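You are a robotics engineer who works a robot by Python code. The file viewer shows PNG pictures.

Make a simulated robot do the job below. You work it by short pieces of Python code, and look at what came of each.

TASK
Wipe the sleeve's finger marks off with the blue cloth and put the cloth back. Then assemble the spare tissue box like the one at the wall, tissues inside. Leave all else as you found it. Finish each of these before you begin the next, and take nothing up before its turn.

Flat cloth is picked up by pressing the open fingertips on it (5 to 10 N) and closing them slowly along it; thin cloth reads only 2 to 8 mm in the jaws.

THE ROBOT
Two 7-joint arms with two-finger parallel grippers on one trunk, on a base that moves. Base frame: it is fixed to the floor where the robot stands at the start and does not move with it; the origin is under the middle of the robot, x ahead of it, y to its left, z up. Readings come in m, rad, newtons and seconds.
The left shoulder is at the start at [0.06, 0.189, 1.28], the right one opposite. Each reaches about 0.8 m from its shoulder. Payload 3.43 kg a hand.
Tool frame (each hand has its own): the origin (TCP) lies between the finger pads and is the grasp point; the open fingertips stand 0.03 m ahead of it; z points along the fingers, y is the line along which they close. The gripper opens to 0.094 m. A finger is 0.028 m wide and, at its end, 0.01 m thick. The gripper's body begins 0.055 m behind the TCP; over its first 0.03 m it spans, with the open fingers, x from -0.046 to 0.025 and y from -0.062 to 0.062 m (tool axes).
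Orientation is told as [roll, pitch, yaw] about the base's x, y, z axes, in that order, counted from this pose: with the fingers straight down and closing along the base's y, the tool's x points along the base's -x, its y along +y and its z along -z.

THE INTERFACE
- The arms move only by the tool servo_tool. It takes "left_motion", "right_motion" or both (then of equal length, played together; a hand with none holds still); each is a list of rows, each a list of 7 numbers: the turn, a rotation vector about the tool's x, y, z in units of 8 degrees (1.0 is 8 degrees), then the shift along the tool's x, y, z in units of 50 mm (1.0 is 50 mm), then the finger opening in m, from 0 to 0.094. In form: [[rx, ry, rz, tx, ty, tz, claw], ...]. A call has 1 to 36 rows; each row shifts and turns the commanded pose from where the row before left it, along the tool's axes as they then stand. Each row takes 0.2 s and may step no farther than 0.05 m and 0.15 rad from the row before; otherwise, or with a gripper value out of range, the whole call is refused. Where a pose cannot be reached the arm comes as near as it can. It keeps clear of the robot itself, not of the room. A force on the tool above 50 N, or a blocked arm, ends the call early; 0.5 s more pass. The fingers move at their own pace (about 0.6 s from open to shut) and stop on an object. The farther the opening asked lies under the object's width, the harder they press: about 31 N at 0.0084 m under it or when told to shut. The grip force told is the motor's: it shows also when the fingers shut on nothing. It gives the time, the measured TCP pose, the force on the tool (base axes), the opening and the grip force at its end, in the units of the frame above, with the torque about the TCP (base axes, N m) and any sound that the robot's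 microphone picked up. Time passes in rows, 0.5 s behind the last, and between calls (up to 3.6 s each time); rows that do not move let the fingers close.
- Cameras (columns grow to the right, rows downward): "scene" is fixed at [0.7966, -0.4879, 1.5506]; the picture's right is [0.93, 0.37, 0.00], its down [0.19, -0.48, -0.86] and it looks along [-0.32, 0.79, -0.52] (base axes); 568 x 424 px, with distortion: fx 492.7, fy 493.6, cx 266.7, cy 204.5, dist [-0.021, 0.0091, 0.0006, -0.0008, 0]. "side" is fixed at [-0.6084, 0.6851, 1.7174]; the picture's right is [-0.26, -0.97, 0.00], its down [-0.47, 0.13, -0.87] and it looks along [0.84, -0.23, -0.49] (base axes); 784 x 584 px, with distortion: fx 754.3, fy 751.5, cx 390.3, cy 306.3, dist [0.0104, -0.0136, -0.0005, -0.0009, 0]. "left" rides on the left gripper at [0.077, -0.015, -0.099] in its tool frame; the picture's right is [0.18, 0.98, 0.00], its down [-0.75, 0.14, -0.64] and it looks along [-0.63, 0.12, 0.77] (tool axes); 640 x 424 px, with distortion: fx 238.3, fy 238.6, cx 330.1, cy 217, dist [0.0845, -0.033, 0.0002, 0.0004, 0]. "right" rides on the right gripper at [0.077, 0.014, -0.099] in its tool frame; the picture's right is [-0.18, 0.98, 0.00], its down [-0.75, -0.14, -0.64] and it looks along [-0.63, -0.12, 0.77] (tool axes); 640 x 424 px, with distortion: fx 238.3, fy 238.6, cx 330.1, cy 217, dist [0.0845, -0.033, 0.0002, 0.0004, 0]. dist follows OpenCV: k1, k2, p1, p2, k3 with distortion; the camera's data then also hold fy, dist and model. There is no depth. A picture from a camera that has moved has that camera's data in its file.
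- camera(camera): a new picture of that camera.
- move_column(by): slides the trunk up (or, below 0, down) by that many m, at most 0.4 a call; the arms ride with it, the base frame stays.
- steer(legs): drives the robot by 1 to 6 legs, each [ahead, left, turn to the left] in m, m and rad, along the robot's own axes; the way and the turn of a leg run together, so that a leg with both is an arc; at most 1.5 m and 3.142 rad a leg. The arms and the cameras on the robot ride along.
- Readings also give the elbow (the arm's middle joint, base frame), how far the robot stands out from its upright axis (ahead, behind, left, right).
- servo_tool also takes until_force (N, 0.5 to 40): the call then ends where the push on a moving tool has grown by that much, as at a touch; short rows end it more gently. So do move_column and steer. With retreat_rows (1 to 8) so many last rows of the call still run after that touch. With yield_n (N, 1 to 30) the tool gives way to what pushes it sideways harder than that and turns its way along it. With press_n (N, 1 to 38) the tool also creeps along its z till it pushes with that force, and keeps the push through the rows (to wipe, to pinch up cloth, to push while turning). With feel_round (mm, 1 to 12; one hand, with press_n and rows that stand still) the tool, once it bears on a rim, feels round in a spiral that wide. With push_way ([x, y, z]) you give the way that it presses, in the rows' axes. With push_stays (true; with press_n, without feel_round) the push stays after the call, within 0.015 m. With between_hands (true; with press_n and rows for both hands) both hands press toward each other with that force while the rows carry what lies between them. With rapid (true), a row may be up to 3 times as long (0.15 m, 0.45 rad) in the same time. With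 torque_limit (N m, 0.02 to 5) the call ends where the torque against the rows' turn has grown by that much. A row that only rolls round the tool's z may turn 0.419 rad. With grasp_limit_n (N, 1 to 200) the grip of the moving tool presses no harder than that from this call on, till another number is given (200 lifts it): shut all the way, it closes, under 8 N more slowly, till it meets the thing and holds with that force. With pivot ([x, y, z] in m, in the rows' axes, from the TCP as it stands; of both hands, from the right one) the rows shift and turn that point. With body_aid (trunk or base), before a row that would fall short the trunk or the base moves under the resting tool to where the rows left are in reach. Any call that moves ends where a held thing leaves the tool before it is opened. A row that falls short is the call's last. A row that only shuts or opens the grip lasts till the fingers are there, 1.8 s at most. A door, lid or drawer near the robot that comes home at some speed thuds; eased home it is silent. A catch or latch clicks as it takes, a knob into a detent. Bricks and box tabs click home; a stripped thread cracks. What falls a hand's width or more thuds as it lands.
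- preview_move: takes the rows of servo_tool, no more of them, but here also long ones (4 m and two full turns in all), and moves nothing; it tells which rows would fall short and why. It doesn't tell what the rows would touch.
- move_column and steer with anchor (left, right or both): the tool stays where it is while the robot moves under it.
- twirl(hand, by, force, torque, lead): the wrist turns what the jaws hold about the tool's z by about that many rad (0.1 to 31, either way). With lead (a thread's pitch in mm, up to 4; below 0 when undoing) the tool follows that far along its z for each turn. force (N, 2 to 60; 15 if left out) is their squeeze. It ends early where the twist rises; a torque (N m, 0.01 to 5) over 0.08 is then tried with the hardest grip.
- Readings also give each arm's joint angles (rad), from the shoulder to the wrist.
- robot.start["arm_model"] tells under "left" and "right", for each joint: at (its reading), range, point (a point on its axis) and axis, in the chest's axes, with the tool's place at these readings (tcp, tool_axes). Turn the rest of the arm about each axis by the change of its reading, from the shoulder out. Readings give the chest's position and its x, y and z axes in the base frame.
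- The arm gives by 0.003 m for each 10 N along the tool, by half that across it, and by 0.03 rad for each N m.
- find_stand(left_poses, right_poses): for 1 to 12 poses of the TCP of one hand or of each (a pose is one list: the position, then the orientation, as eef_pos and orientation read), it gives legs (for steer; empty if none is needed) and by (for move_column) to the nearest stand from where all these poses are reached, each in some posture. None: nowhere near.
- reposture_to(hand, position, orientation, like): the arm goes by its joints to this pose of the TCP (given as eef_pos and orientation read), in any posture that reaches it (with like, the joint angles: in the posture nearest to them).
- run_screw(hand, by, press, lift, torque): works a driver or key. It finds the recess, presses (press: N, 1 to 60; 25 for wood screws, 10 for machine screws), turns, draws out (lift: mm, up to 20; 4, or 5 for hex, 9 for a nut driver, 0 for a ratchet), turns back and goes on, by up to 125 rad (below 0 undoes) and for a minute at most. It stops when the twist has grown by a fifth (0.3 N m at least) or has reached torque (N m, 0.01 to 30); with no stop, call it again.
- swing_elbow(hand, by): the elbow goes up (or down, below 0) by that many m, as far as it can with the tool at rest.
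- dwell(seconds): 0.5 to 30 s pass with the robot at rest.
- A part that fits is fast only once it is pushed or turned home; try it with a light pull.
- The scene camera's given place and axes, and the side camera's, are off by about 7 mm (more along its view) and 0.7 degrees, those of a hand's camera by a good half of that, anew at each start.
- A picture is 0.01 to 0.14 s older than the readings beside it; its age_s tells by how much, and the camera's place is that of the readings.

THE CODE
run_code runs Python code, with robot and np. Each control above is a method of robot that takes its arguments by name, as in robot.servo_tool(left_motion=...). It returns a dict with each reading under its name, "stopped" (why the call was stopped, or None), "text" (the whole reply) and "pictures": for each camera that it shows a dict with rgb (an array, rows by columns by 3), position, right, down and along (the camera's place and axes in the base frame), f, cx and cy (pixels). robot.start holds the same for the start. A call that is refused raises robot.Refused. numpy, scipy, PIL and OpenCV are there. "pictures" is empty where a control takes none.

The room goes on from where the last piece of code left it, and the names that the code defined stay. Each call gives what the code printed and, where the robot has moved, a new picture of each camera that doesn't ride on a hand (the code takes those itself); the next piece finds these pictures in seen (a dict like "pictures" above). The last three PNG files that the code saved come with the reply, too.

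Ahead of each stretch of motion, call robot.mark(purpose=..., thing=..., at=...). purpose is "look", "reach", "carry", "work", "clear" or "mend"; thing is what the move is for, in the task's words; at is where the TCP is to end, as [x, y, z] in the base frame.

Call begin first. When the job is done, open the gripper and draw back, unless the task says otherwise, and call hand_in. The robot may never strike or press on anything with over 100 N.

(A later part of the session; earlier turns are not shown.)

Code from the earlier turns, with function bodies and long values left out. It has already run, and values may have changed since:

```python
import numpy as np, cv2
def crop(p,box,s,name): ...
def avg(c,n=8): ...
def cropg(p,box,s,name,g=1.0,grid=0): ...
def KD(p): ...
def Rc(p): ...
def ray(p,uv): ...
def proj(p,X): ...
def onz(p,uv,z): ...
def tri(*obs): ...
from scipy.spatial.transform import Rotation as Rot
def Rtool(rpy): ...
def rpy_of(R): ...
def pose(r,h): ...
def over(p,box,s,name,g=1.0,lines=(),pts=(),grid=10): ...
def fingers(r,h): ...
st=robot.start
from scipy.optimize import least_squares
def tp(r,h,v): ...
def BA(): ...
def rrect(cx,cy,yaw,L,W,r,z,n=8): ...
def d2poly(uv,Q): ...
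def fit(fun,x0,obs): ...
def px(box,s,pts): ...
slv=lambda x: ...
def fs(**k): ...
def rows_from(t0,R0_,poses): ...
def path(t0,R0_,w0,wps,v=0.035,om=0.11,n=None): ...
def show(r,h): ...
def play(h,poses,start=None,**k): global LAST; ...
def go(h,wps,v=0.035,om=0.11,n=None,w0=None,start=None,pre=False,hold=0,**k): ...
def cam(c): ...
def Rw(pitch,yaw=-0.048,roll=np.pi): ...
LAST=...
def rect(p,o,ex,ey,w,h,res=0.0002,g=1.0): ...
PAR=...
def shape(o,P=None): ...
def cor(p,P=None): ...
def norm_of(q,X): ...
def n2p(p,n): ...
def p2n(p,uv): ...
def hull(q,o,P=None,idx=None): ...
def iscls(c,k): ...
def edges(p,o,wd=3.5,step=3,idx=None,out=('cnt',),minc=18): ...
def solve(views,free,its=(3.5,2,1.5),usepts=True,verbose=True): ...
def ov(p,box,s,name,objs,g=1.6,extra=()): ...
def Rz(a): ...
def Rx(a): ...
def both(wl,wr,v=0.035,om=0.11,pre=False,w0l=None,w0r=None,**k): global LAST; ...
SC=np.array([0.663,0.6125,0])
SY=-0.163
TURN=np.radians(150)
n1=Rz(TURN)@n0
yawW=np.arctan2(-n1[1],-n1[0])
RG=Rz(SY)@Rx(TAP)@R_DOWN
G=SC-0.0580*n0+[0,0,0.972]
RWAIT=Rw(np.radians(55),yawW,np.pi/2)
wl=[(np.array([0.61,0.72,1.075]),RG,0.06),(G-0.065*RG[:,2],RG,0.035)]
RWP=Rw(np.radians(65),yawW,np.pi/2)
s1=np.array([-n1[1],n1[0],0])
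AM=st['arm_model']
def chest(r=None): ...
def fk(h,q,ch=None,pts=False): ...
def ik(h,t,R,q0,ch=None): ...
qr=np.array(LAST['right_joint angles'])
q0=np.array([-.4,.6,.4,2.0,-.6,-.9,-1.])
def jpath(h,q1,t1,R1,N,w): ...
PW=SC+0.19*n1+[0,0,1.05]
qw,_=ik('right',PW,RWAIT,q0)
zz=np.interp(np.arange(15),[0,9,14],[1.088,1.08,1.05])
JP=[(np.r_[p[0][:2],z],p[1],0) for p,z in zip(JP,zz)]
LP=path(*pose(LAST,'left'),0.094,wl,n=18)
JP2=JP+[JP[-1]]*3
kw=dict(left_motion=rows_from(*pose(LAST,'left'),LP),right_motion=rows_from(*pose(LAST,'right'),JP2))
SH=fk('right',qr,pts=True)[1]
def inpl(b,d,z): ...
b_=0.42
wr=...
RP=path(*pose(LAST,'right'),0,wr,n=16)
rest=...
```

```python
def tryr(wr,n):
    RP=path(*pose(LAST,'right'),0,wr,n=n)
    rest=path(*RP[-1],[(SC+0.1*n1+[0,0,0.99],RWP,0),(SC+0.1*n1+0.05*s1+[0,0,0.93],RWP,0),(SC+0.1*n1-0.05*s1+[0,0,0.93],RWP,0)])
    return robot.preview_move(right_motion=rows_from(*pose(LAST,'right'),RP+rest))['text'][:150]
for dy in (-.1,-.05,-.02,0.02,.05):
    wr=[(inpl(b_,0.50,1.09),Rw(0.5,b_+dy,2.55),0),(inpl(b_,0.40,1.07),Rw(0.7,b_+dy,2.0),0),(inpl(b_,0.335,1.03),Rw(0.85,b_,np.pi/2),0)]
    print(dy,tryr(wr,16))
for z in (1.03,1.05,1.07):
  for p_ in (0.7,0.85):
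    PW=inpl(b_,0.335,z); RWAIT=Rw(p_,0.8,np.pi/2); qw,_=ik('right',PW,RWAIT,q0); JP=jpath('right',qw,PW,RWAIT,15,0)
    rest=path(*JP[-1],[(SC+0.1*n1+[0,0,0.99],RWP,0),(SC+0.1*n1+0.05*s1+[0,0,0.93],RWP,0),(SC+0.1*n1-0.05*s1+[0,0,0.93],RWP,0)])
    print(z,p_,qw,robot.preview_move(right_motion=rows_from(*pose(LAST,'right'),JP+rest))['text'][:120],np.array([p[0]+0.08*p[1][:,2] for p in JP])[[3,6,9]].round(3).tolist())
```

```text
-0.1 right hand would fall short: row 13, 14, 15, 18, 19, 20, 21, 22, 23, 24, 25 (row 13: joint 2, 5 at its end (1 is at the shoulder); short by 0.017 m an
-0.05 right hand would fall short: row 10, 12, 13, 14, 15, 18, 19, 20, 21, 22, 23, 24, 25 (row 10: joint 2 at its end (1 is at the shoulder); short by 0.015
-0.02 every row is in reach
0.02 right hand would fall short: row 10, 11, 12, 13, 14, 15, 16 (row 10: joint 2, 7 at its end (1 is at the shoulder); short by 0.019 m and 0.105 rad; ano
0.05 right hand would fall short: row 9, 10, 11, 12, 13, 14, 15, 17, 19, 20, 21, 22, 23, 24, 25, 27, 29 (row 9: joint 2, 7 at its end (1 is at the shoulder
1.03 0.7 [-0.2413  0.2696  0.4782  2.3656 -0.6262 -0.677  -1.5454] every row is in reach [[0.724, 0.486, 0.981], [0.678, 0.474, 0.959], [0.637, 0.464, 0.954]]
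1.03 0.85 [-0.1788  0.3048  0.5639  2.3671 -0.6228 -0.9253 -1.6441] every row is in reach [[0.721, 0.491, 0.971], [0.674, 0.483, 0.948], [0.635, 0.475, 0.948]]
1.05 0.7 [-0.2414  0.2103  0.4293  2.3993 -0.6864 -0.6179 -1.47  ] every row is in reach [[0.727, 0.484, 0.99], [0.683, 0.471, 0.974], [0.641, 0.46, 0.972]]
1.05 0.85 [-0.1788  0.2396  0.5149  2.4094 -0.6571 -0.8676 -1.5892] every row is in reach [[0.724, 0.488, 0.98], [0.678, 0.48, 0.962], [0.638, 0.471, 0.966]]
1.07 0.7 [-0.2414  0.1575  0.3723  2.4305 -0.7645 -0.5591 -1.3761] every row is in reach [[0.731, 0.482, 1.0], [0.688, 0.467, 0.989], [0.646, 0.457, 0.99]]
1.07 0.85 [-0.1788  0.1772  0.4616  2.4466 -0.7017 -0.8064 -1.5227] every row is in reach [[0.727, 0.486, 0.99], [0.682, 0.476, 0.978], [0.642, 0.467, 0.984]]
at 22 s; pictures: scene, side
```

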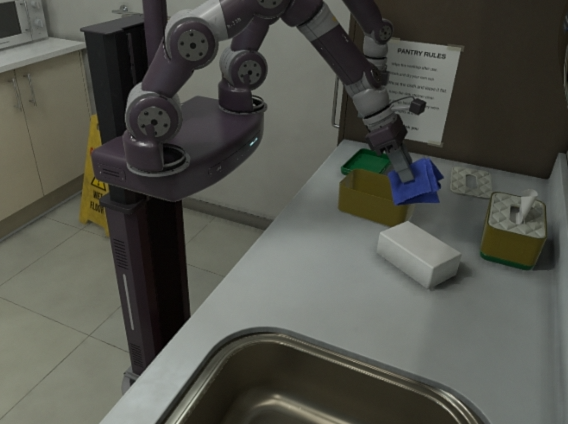

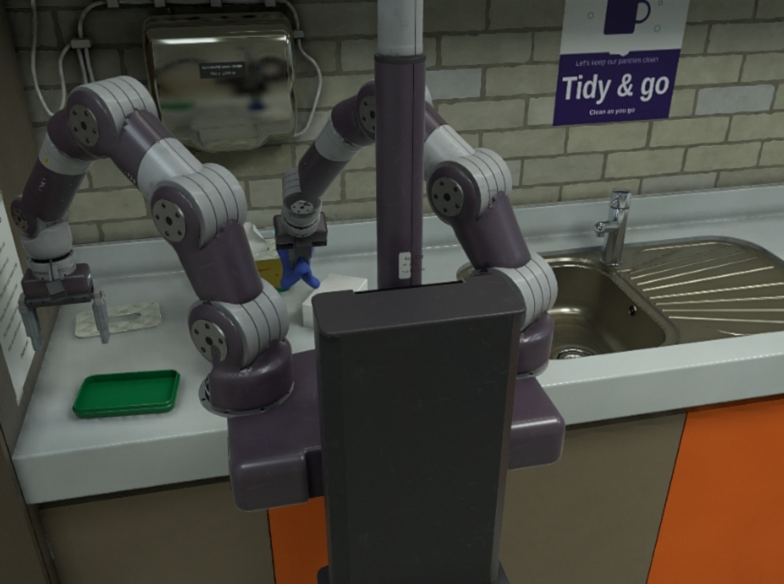

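```python
PW=inpl(b_,0.335,1.075); RWAIT=Rw(0.7,0.8,np.pi/2); qw,_=ik('right',PW,RWAIT,q0); JP=jpath('right',qw,PW,RWAIT,15,0)
LP=path(*pose(LAST,'left'),0.094,wl,n=16); JP2=JP+[JP[-1]]
kw=dict(left_motion=rows_from(*pose(LAST,'left'),LP),right_motion=rows_from(*pose(LAST,'right'),JP2))
pv=robot.preview_move(**kw)['text']; print(pv)
if 'every row' in pv:
    robot.mark(purpose='reach',thing='sleeve, to steady it for wiping',at=G.tolist())
    r=robot.servo_tool(**kw); LAST=r; show(r,'left'); show(r,'right')
    L3=avg('left',4); L3['id']='L3'; R6=avg('right',4); R6['id']='R6'; r3=r
    ov(L3,(0,0,640,424),2,'a.png',['slv0','bas0','pak0'],extra=fingers(r,'left')); ov(R6,(0,0,640,424),2,'b.png',['slv0','bas0','pak0'])
```

```text
every row is in reach
left t 26.0 pos [0.651, 0.5517, 1.0365] rpy [0.035, 0.002, -0.158] F [-0.6, -0.1, 0.5] M [0.02, -0.03, -0.01] w 0.0363 g 0.0 q [-0.223, 0.358, 0.494, 1.627, -0.058, 0.668, 0.157] stop None
    {"left joints allow a turn about the tool's z of": [3.142, -2.793], "right joints allow a turn about the tool's z of": [4.363, -1.92]}
right t 26.0 pos [0.5601, 0.409, 1.0739] rpy [-0.697, 0.001, 2.368] F [-0.2, -0.3, -0.7] M [-0.11, -0.05, 0.18] w 0.0138 g 28.9 q [-0.246, 0.119, 0.379, 2.428, -0.792, -0.532, -1.335] stop None
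    {"left joints allow a turn about the tool's z of": [3.142, -2.793], "right joints allow a turn about the tool's z of": [4.363, -1.92]}
at 26 s; pictures: scene, side, a.png, b.png
```

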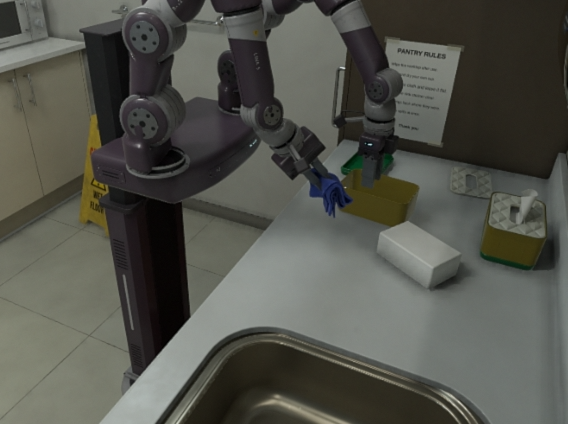

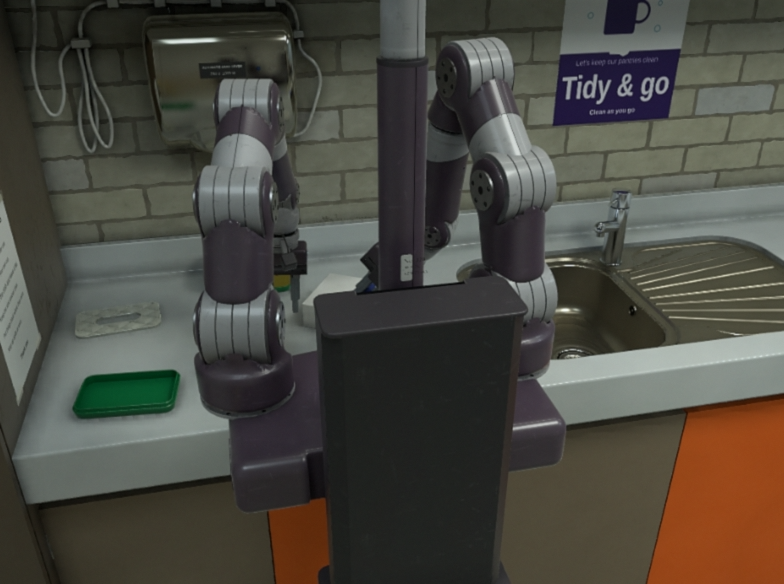

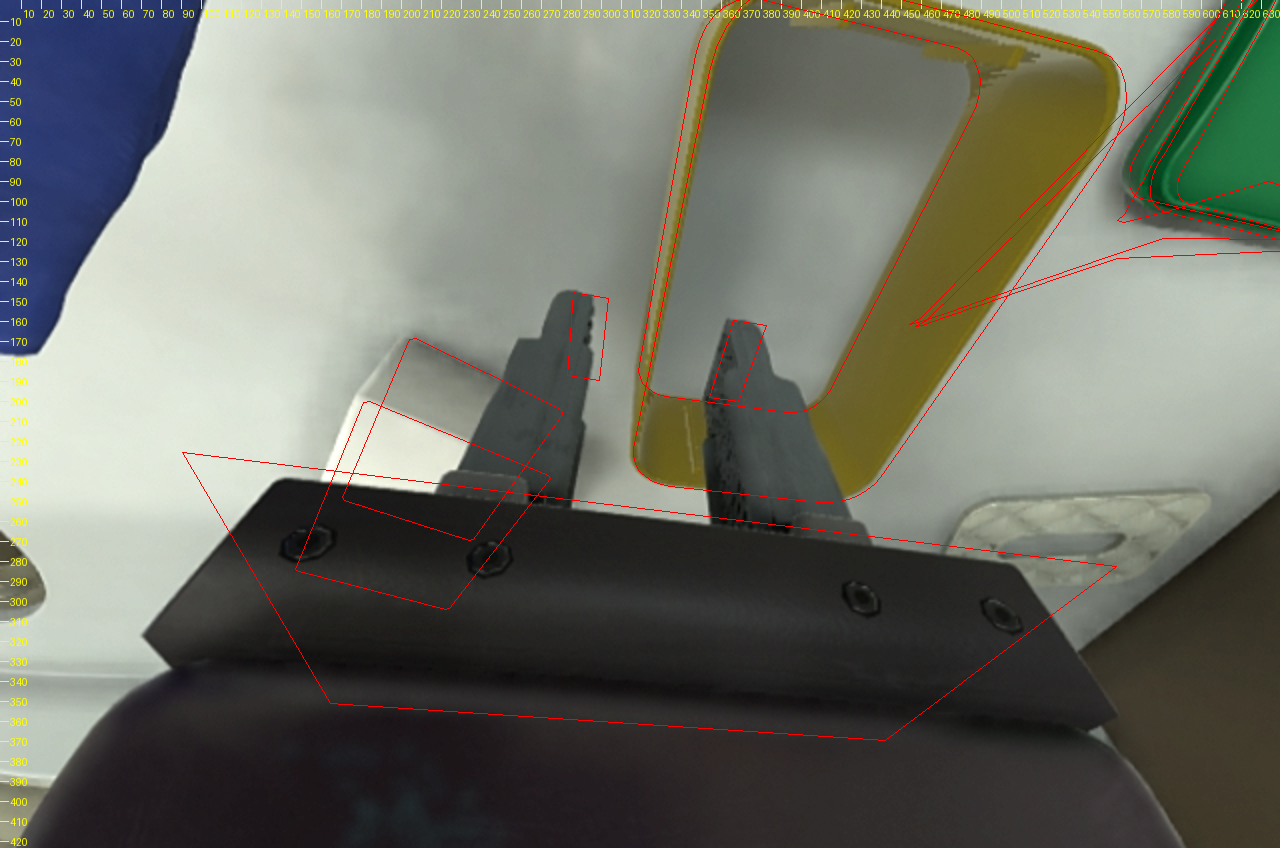

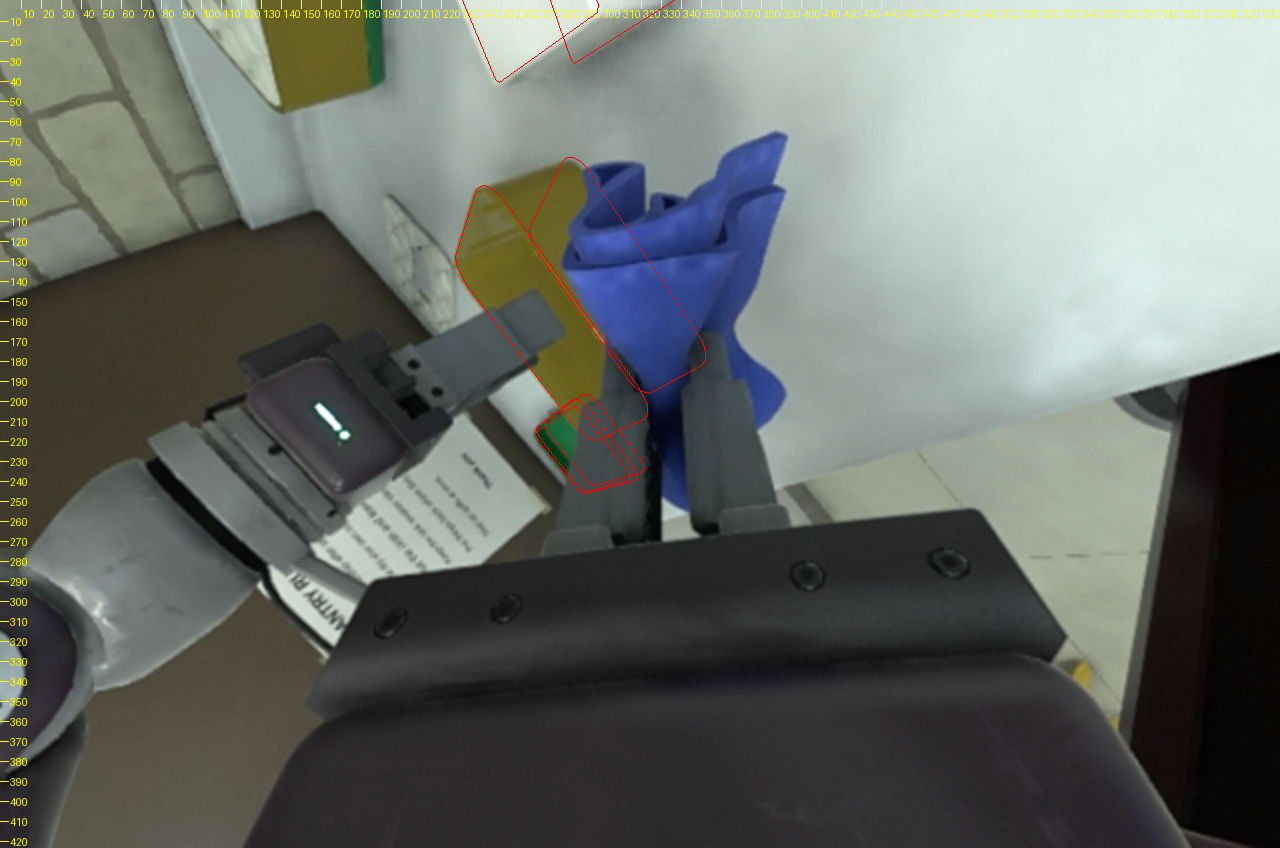

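```python
G=np.array([0.6540,0.5545,0.970])
r=go('left',[(G,RG,0.022)],v=0.02,w0=0.035)
r=robot.servo_tool(left_motion=[[0,0,0,0,0,0,w] for w in (0.012,0,0)]); LAST=r; show(r,'left')
L4=avg('left',3); L4['id']='L4'; r4=r
ov(L4,(0,0,640,424),2,'a.png',[],extra=fingers(r,'left'))
```

```text
left t 27.7 pos [0.6544, 0.5547, 0.9713] rpy [0.041, 0.004, -0.164] F [1.0, 0.3, 0.2] M [-0.01, 0.02, 0.0] w 0.0223 g 0.1 q [-0.215, 0.499, 0.559, 1.567, -0.079, 0.524, 0.168] stop None
    {"left joints allow a turn about the tool's z of": [3.142, -2.793]}
left t 29.2 pos [0.6554, 0.5541, 0.9708] rpy [0.036, -0.003, -0.166] F [-0.8, -0.6, 0.3] M [-0.04, -0.09, 0.0] w 0.0069 g 30.7 q [-0.213, 0.497, 0.56, 1.569, -0.072, 0.517, 0.159] stop None
    {'left_mean force': [0.14, 0.16, 0.25], 'right_mean force': [0.16, -0.02, -0.4], "left joints allow a turn about the tool's z of": [3.142, -2.793]}
at 29 s; pictures: scene, side, a.png
```

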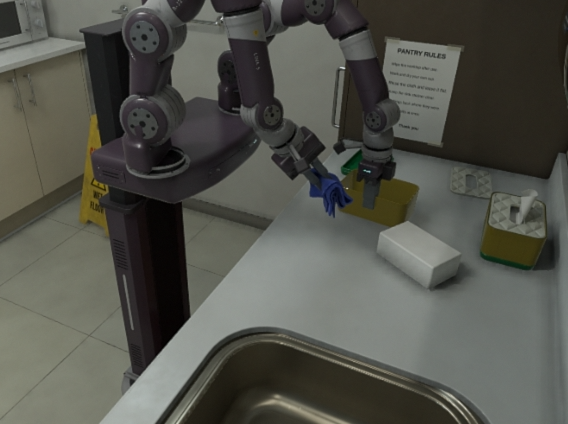

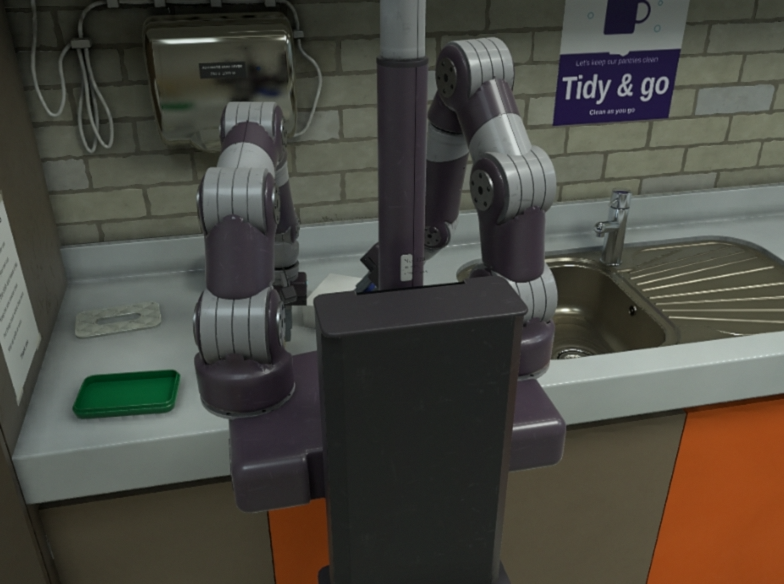

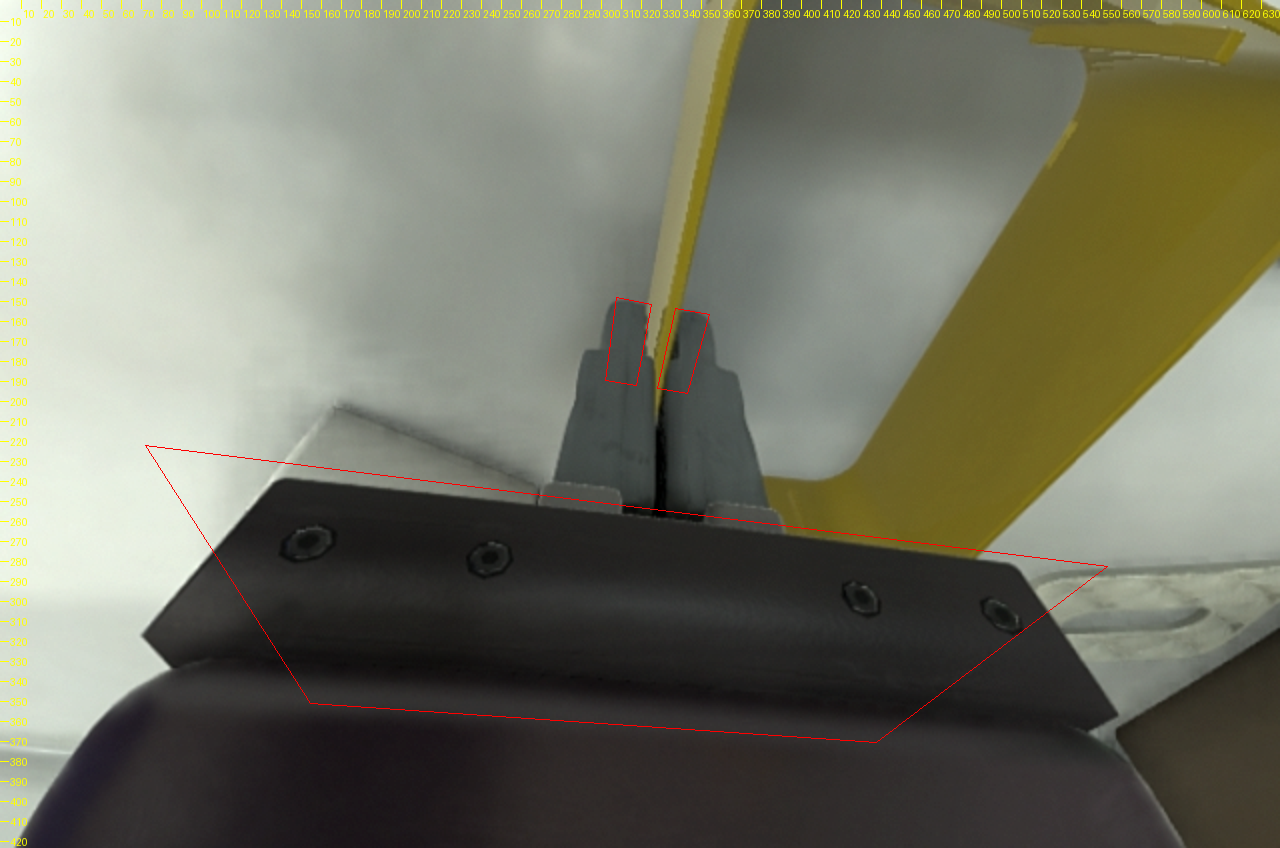

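```python
tG,RGm=pose(LAST,'left')
def prof(N):
    p=np.minimum(1,np.minimum(np.arange(1,N+1),np.arange(N,0,-1))/3.0); return np.cumsum(p)/p.sum()
P=[(SC+Rz(TURN*u)@(tG-SC),Rz(TURN*u)@RGm,0) for u in prof(21)]
pv=robot.preview_move(left_motion=rows_from(tG,RGm,P))['text']; print(pv)
if 'every row' in pv:
    robot.mark(purpose='work',thing='sleeve: turn its finger marks toward the cloth',at=P[-1][0].tolist())
    r=play('left',P)
    L5=avg('left',3); L5['id']='L5'; R7=avg('right',3); R7['id']='R7'; S3=avg('scene',4); S3['id']='S3'
    PAR['slv1']=np.array([SC[0],SC[1],SY+TURN])
    solve([(S3,'slv1'),(R7,'slv1')],['slv1'],usepts=False)
    ov(L5,(0,0,640,424),2,'a.png',[]); ov(R7,(0,0,640,424),2,'b.png',['slv1']); ov(S3,(290,120,470,260),7,'c.png',['slv1'])
```

```text
every row is in reach
left t 33.8 pos [0.698, 0.6608, 0.9719] rpy [0.033, -0.001, 2.457] F [-0.2, 0.1, 0.8] M [-0.06, -0.03, 0.0] w 0.0069 g 31.2 q [0.086, 0.595, 0.51, 1.429, 0.044, 0.628, 2.382] stop None
    {"left joints allow a turn about the tool's z of": [5.236, -0.524]}
[('S3', 'slv1', 36, 0.08, 0.39), ('R7', 'slv1', 33, 0.23, 0.23)]
slv1 [0.6607 0.6141 2.4505] +- [0.0005 0.0008 0.0144]
at 34 s; pictures: scene, side, a.png, b.png, c.png
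```

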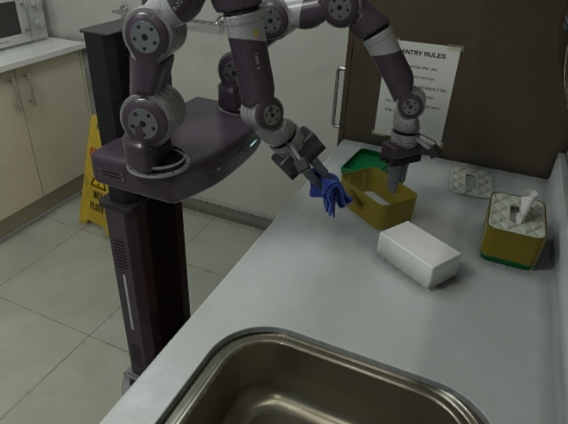

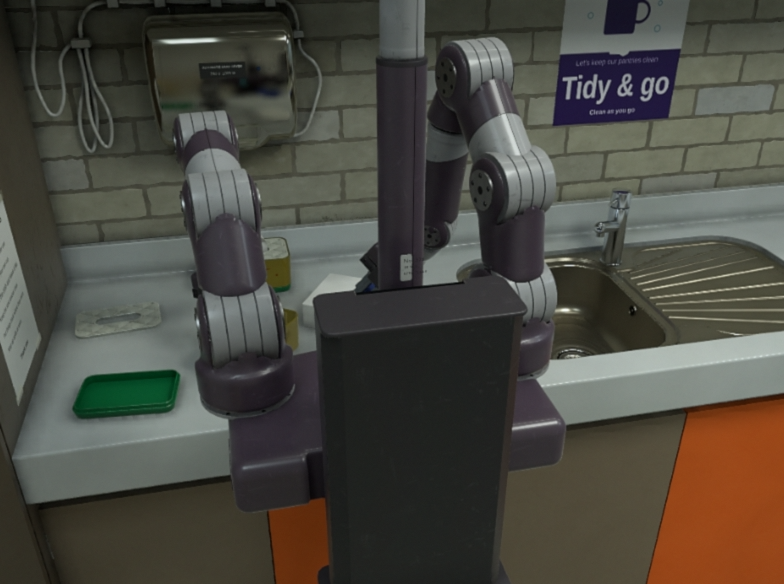

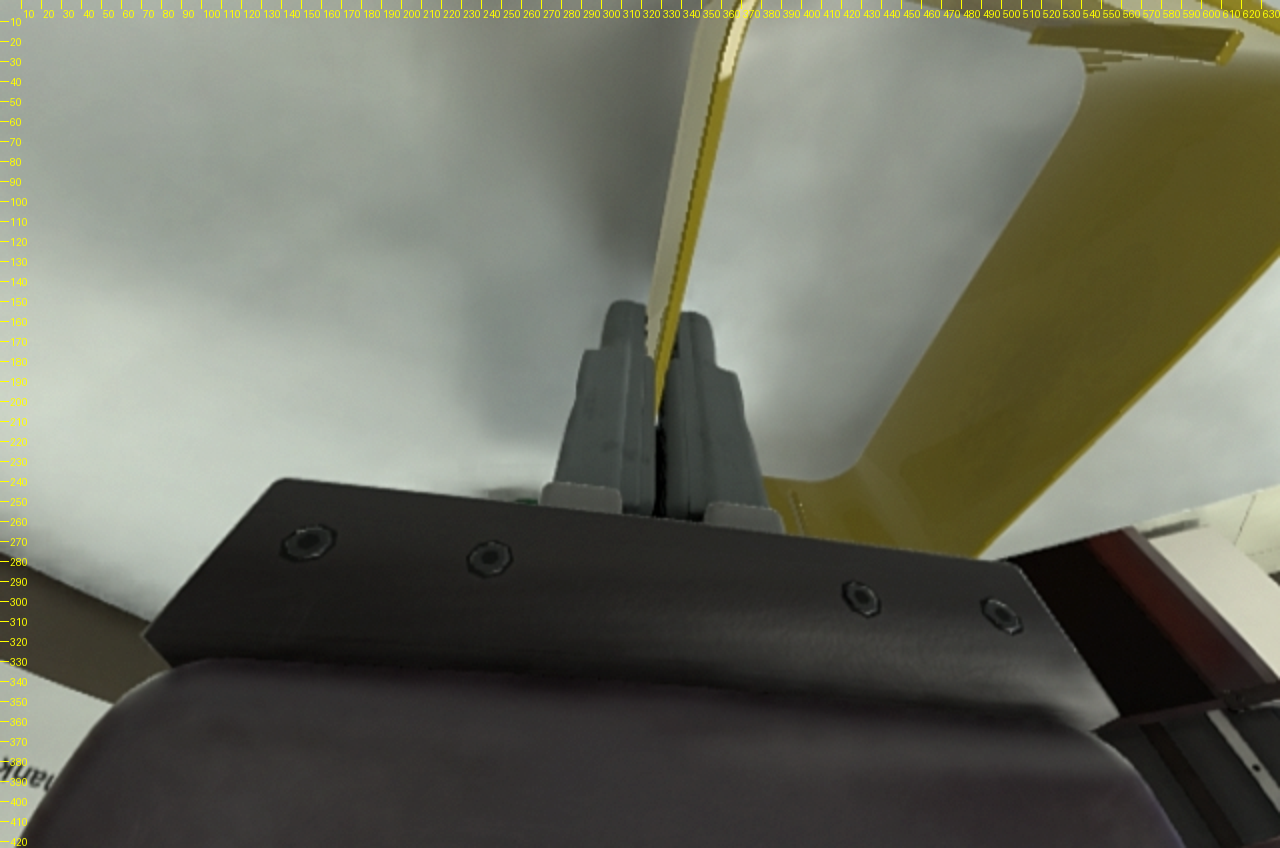

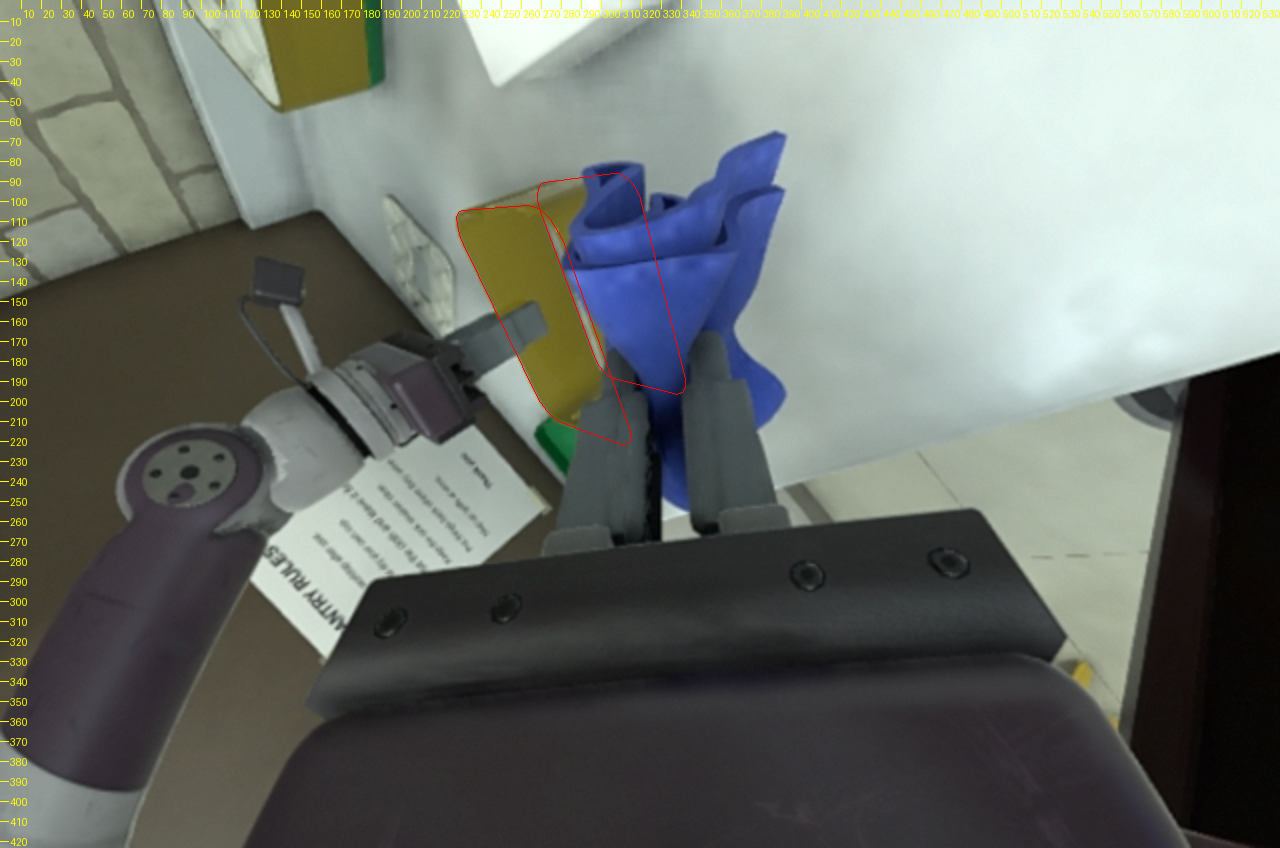

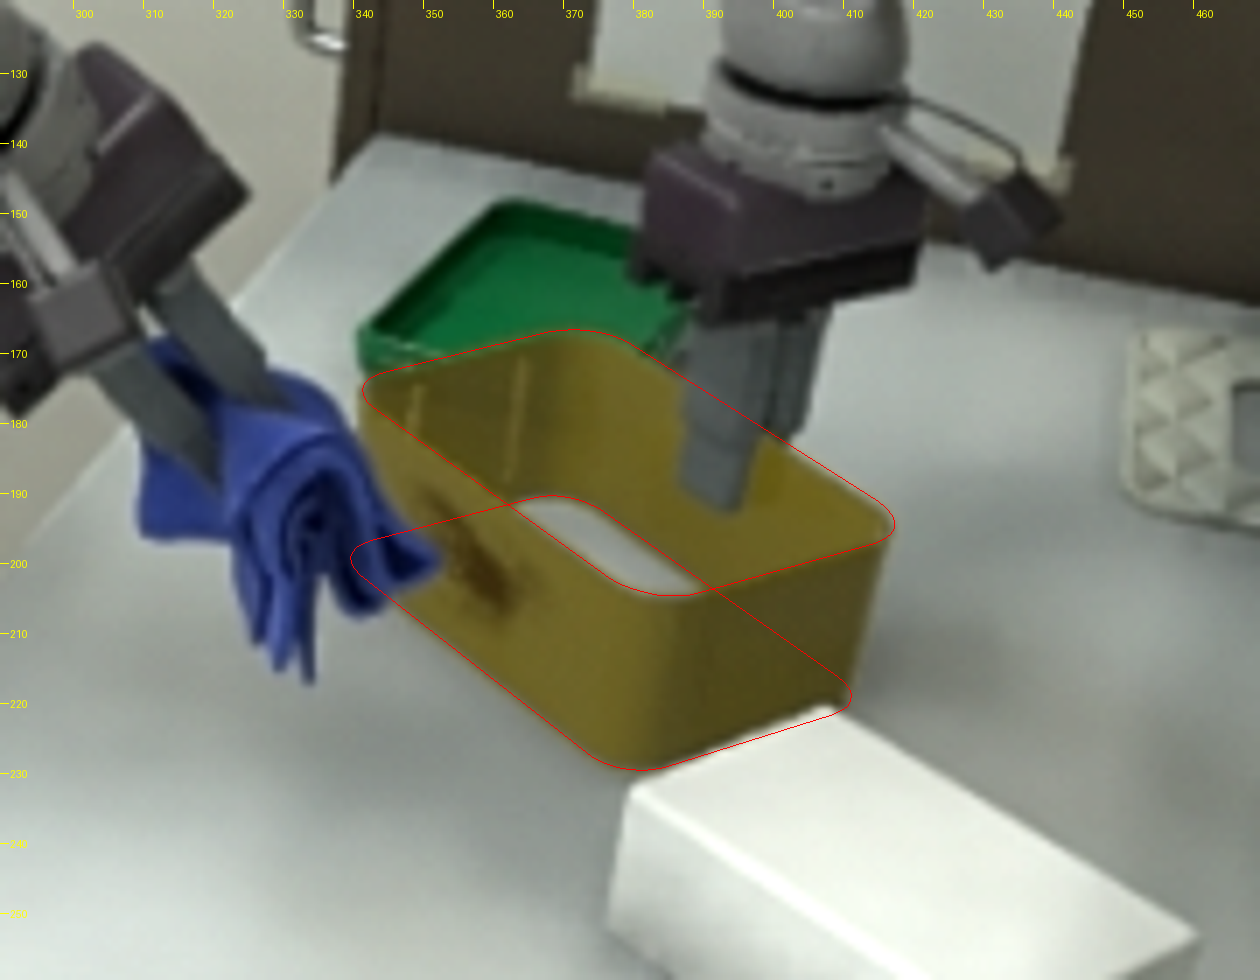

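```python
SC1=np.array([0.6612,0.6138,0]); 
def WP(d,s,z): return SC1+d*n1+s*s1+[0,0,z]
tl,Rl=pose(LAST,'left')
robot.mark(purpose='carry',thing='blue cloth to the finger marks',at=WP(.107,0,.955).tolist())
RP=path(*pose(LAST,'right'),0,[(WP(.135,.02,1.06),Rw(1.0,yawW,np.pi/2),0),(WP(.098,0,1.03),RWP,0),(WP(.099,0,.99),RWP,0),(WP(.107,0,.956),RWP,0)],v=0.018)
LP=path(tl,Rl,0,[(tl-[0,0,.0015],Rl,0)],n=len(RP))
kw=dict(left_motion=rows_from(tl,Rl,LP),right_motion=rows_from(*pose(LAST,'right'),RP))
pv=robot.preview_move(**kw)['text']; print(len(RP),pv)
if 'every row' in pv:
    r=robot.servo_tool(**kw); LAST=r; show(r,'left'); show(r,'right')
    ov(cam('right'),(0,0,640,424),2,'b.png',[]); ov(cam('scene'),(280,140,460,280),7,'c.png',[]); ov(cam('left'),(0,0,640,424),2,'a.png',[])
```

```text
15 every row is in reach
left t 37.3 pos [0.6989, 0.6611, 0.9708] rpy [0.033, 0.003, 2.453] F [1.2, 0.9, 4.7] M [0.26, 0.29, -0.02] w 0.0069 g 31.0 q [0.087, 0.599, 0.508, 1.426, 0.042, 0.63, 2.377] stop None
    {"left joints allow a turn about the tool's z of": [5.236, -0.524], "right joints allow a turn about the tool's z of": [4.538, -1.396]}
right t 37.3 pos [0.5906, 0.5297, 0.9581] rpy [-1.137, -0.004, 2.448] F [0.0, -1.5, 0.6] M [0.0, 0.01, 0.01] w 0.0133 g 27.8 q [-0.531, 0.675, 0.773, 1.874, -0.374, -1.306, -1.639] stop None
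    {"left joints allow a turn about the tool's z of": [5.236, -0.524], "right joints allow a turn about the tool's z of": [4.538, -1.396]}
at 37 s; pictures: scene, side, b.png, c.png, a.png
```

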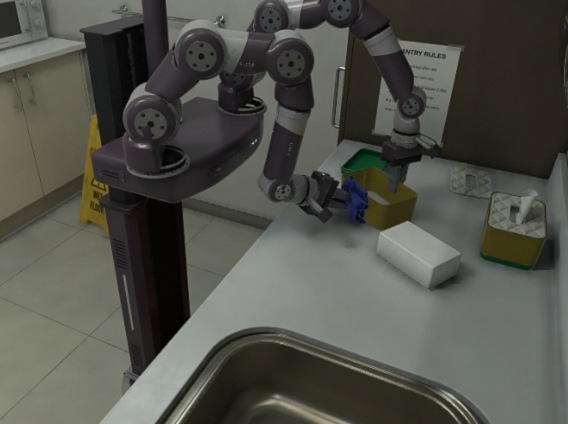

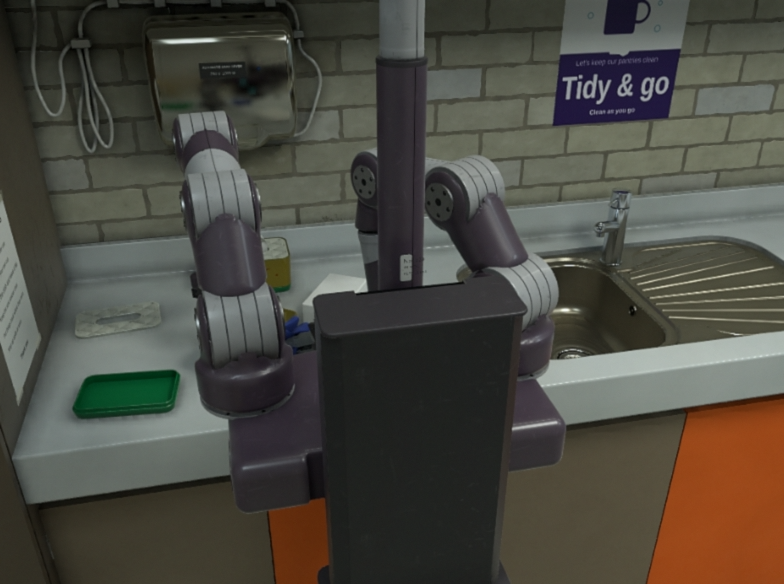

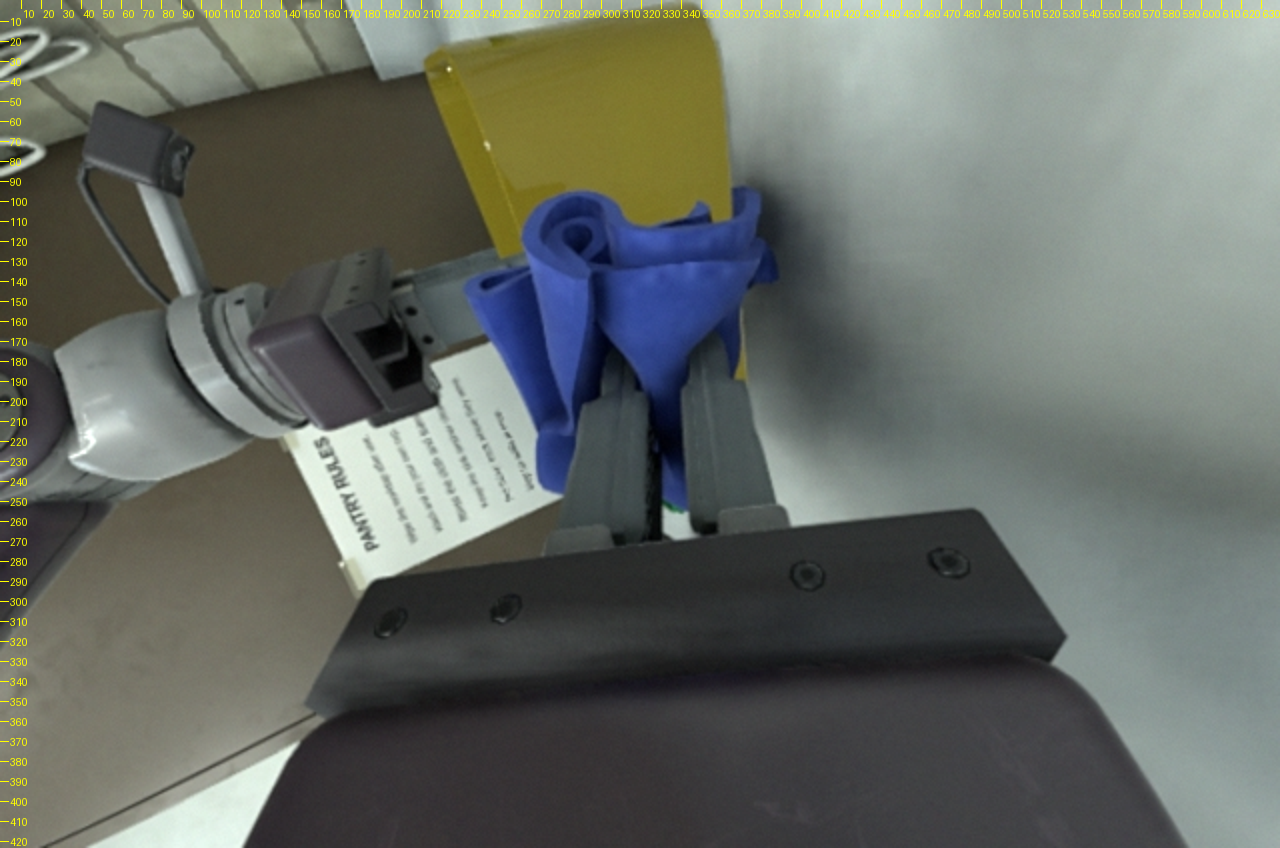

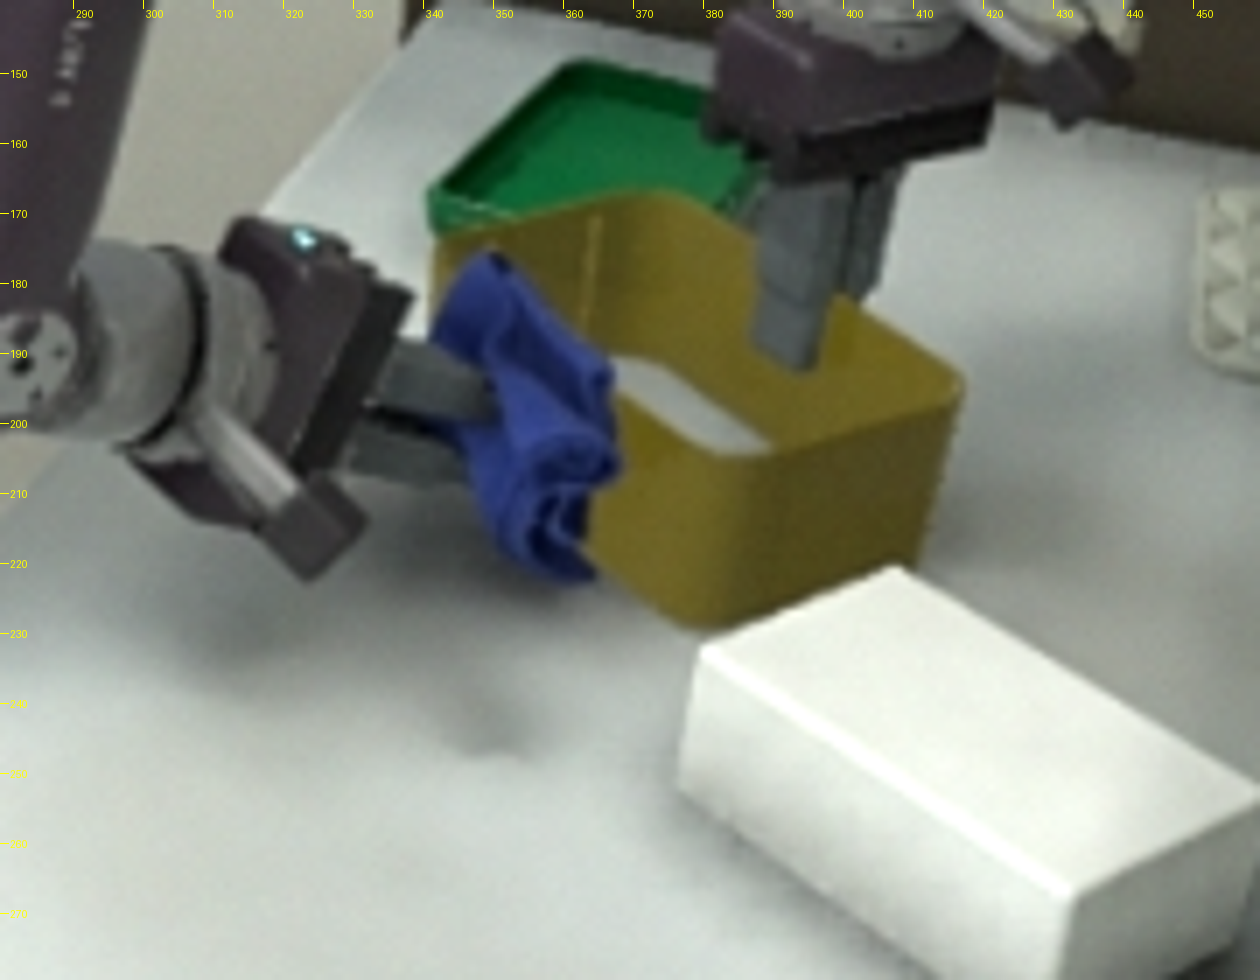

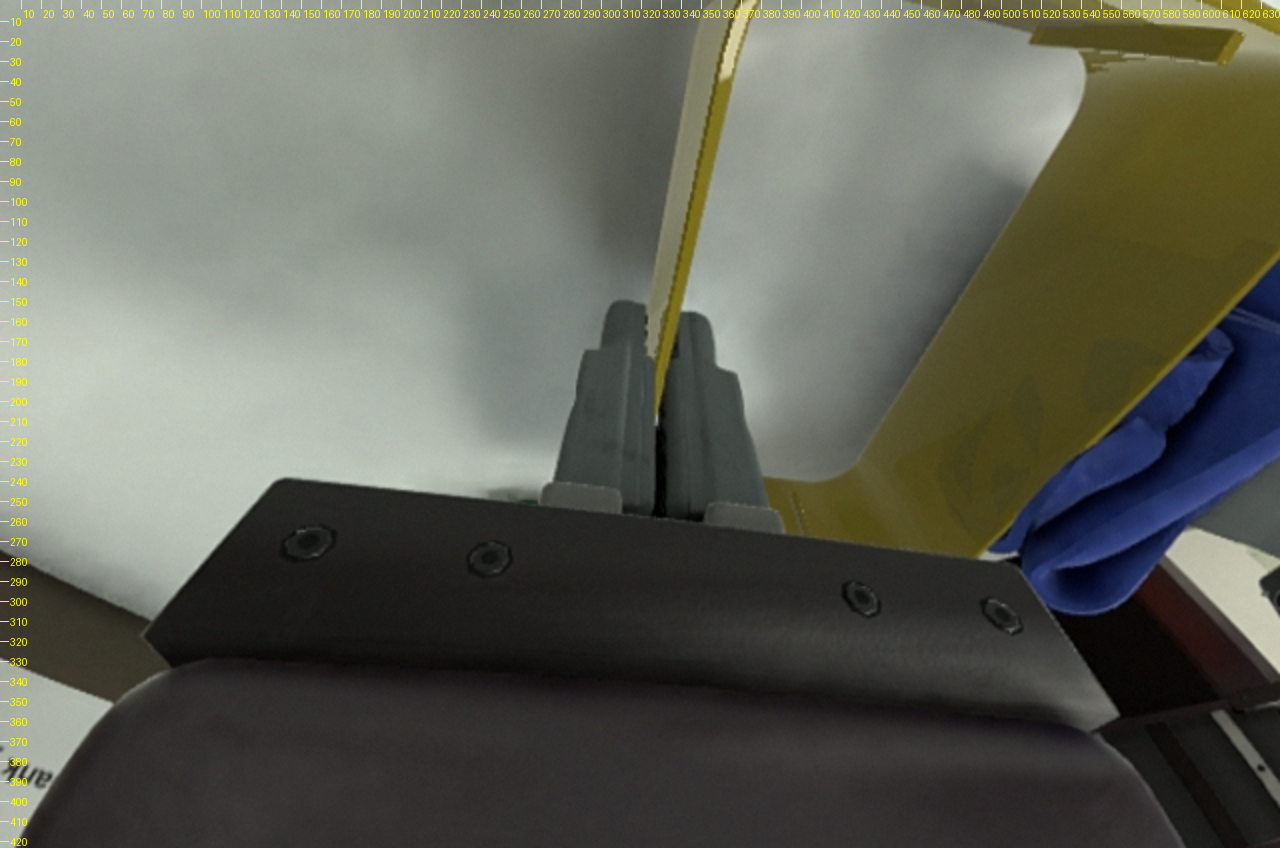

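```python
def wipe(ss,zs,press=4.5):
    t,R=pose(LAST,'right'); d=(t-SC1)@n1
    P=[(WP(d,s,z),R,0) for s,z in zip(ss,zs)]
    r=play('right',P,press_n=press,push_way=(R.T@(-n1)).tolist()); show(r,'left')
    t=np.array(r['right_eef_pos']); print('d',(t-SC1)@n1,'s',(t-SC1)@s1); return r
robot.mark(purpose='work',thing="wipe the sleeve's finger marks with the blue cloth",at=WP(.105,-.04,.937).tolist())
k=np.arange(1,34)
ss=np.r_[0,0,0,0.04*np.sin(2*np.pi*k/12)]; zs=np.r_[[.957]*3,np.interp(k,[1,9,27,33],[.957,.955,.938,.936])]
r=wipe(ss,zs)
ov(cam('right'),(0,0,640,424),2,'b.png',[]); ov(avg('scene',3),(280,140,460,280),7,'c.png',[]); ov(cam('left'),(0,0,640,424),2,'a.png',[])
```

```text
right t 45.0 pos [0.5654, 0.5585, 0.9358] rpy [-1.133, -0.004, 2.446] F [-1.4, -3.0, -1.6] M [-0.06, 0.03, -0.02] w 0.0132 g 27.2 q [-0.686, 0.721, 0.843, 1.796, -0.223, -1.347, -1.62] stop None
    {"right joints allow a turn about the tool's z of": [4.538, -1.396]}
left t 45.0 pos [0.6988, 0.6629, 0.9703] rpy [0.033, 0.0, 2.446] F [1.1, 2.2, 6.6] M [0.15, 0.13, -0.2] w 0.0071 g 31.0 q [0.089, 0.599, 0.508, 1.426, 0.04, 0.63, 2.372] stop None
    {"right joints allow a turn about the tool's z of": [4.538, -1.396]}
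d 0.1034979916298034 s -0.039037107072593766
at 45 s; pictures: scene, side, b.png, c.png, a.png
```

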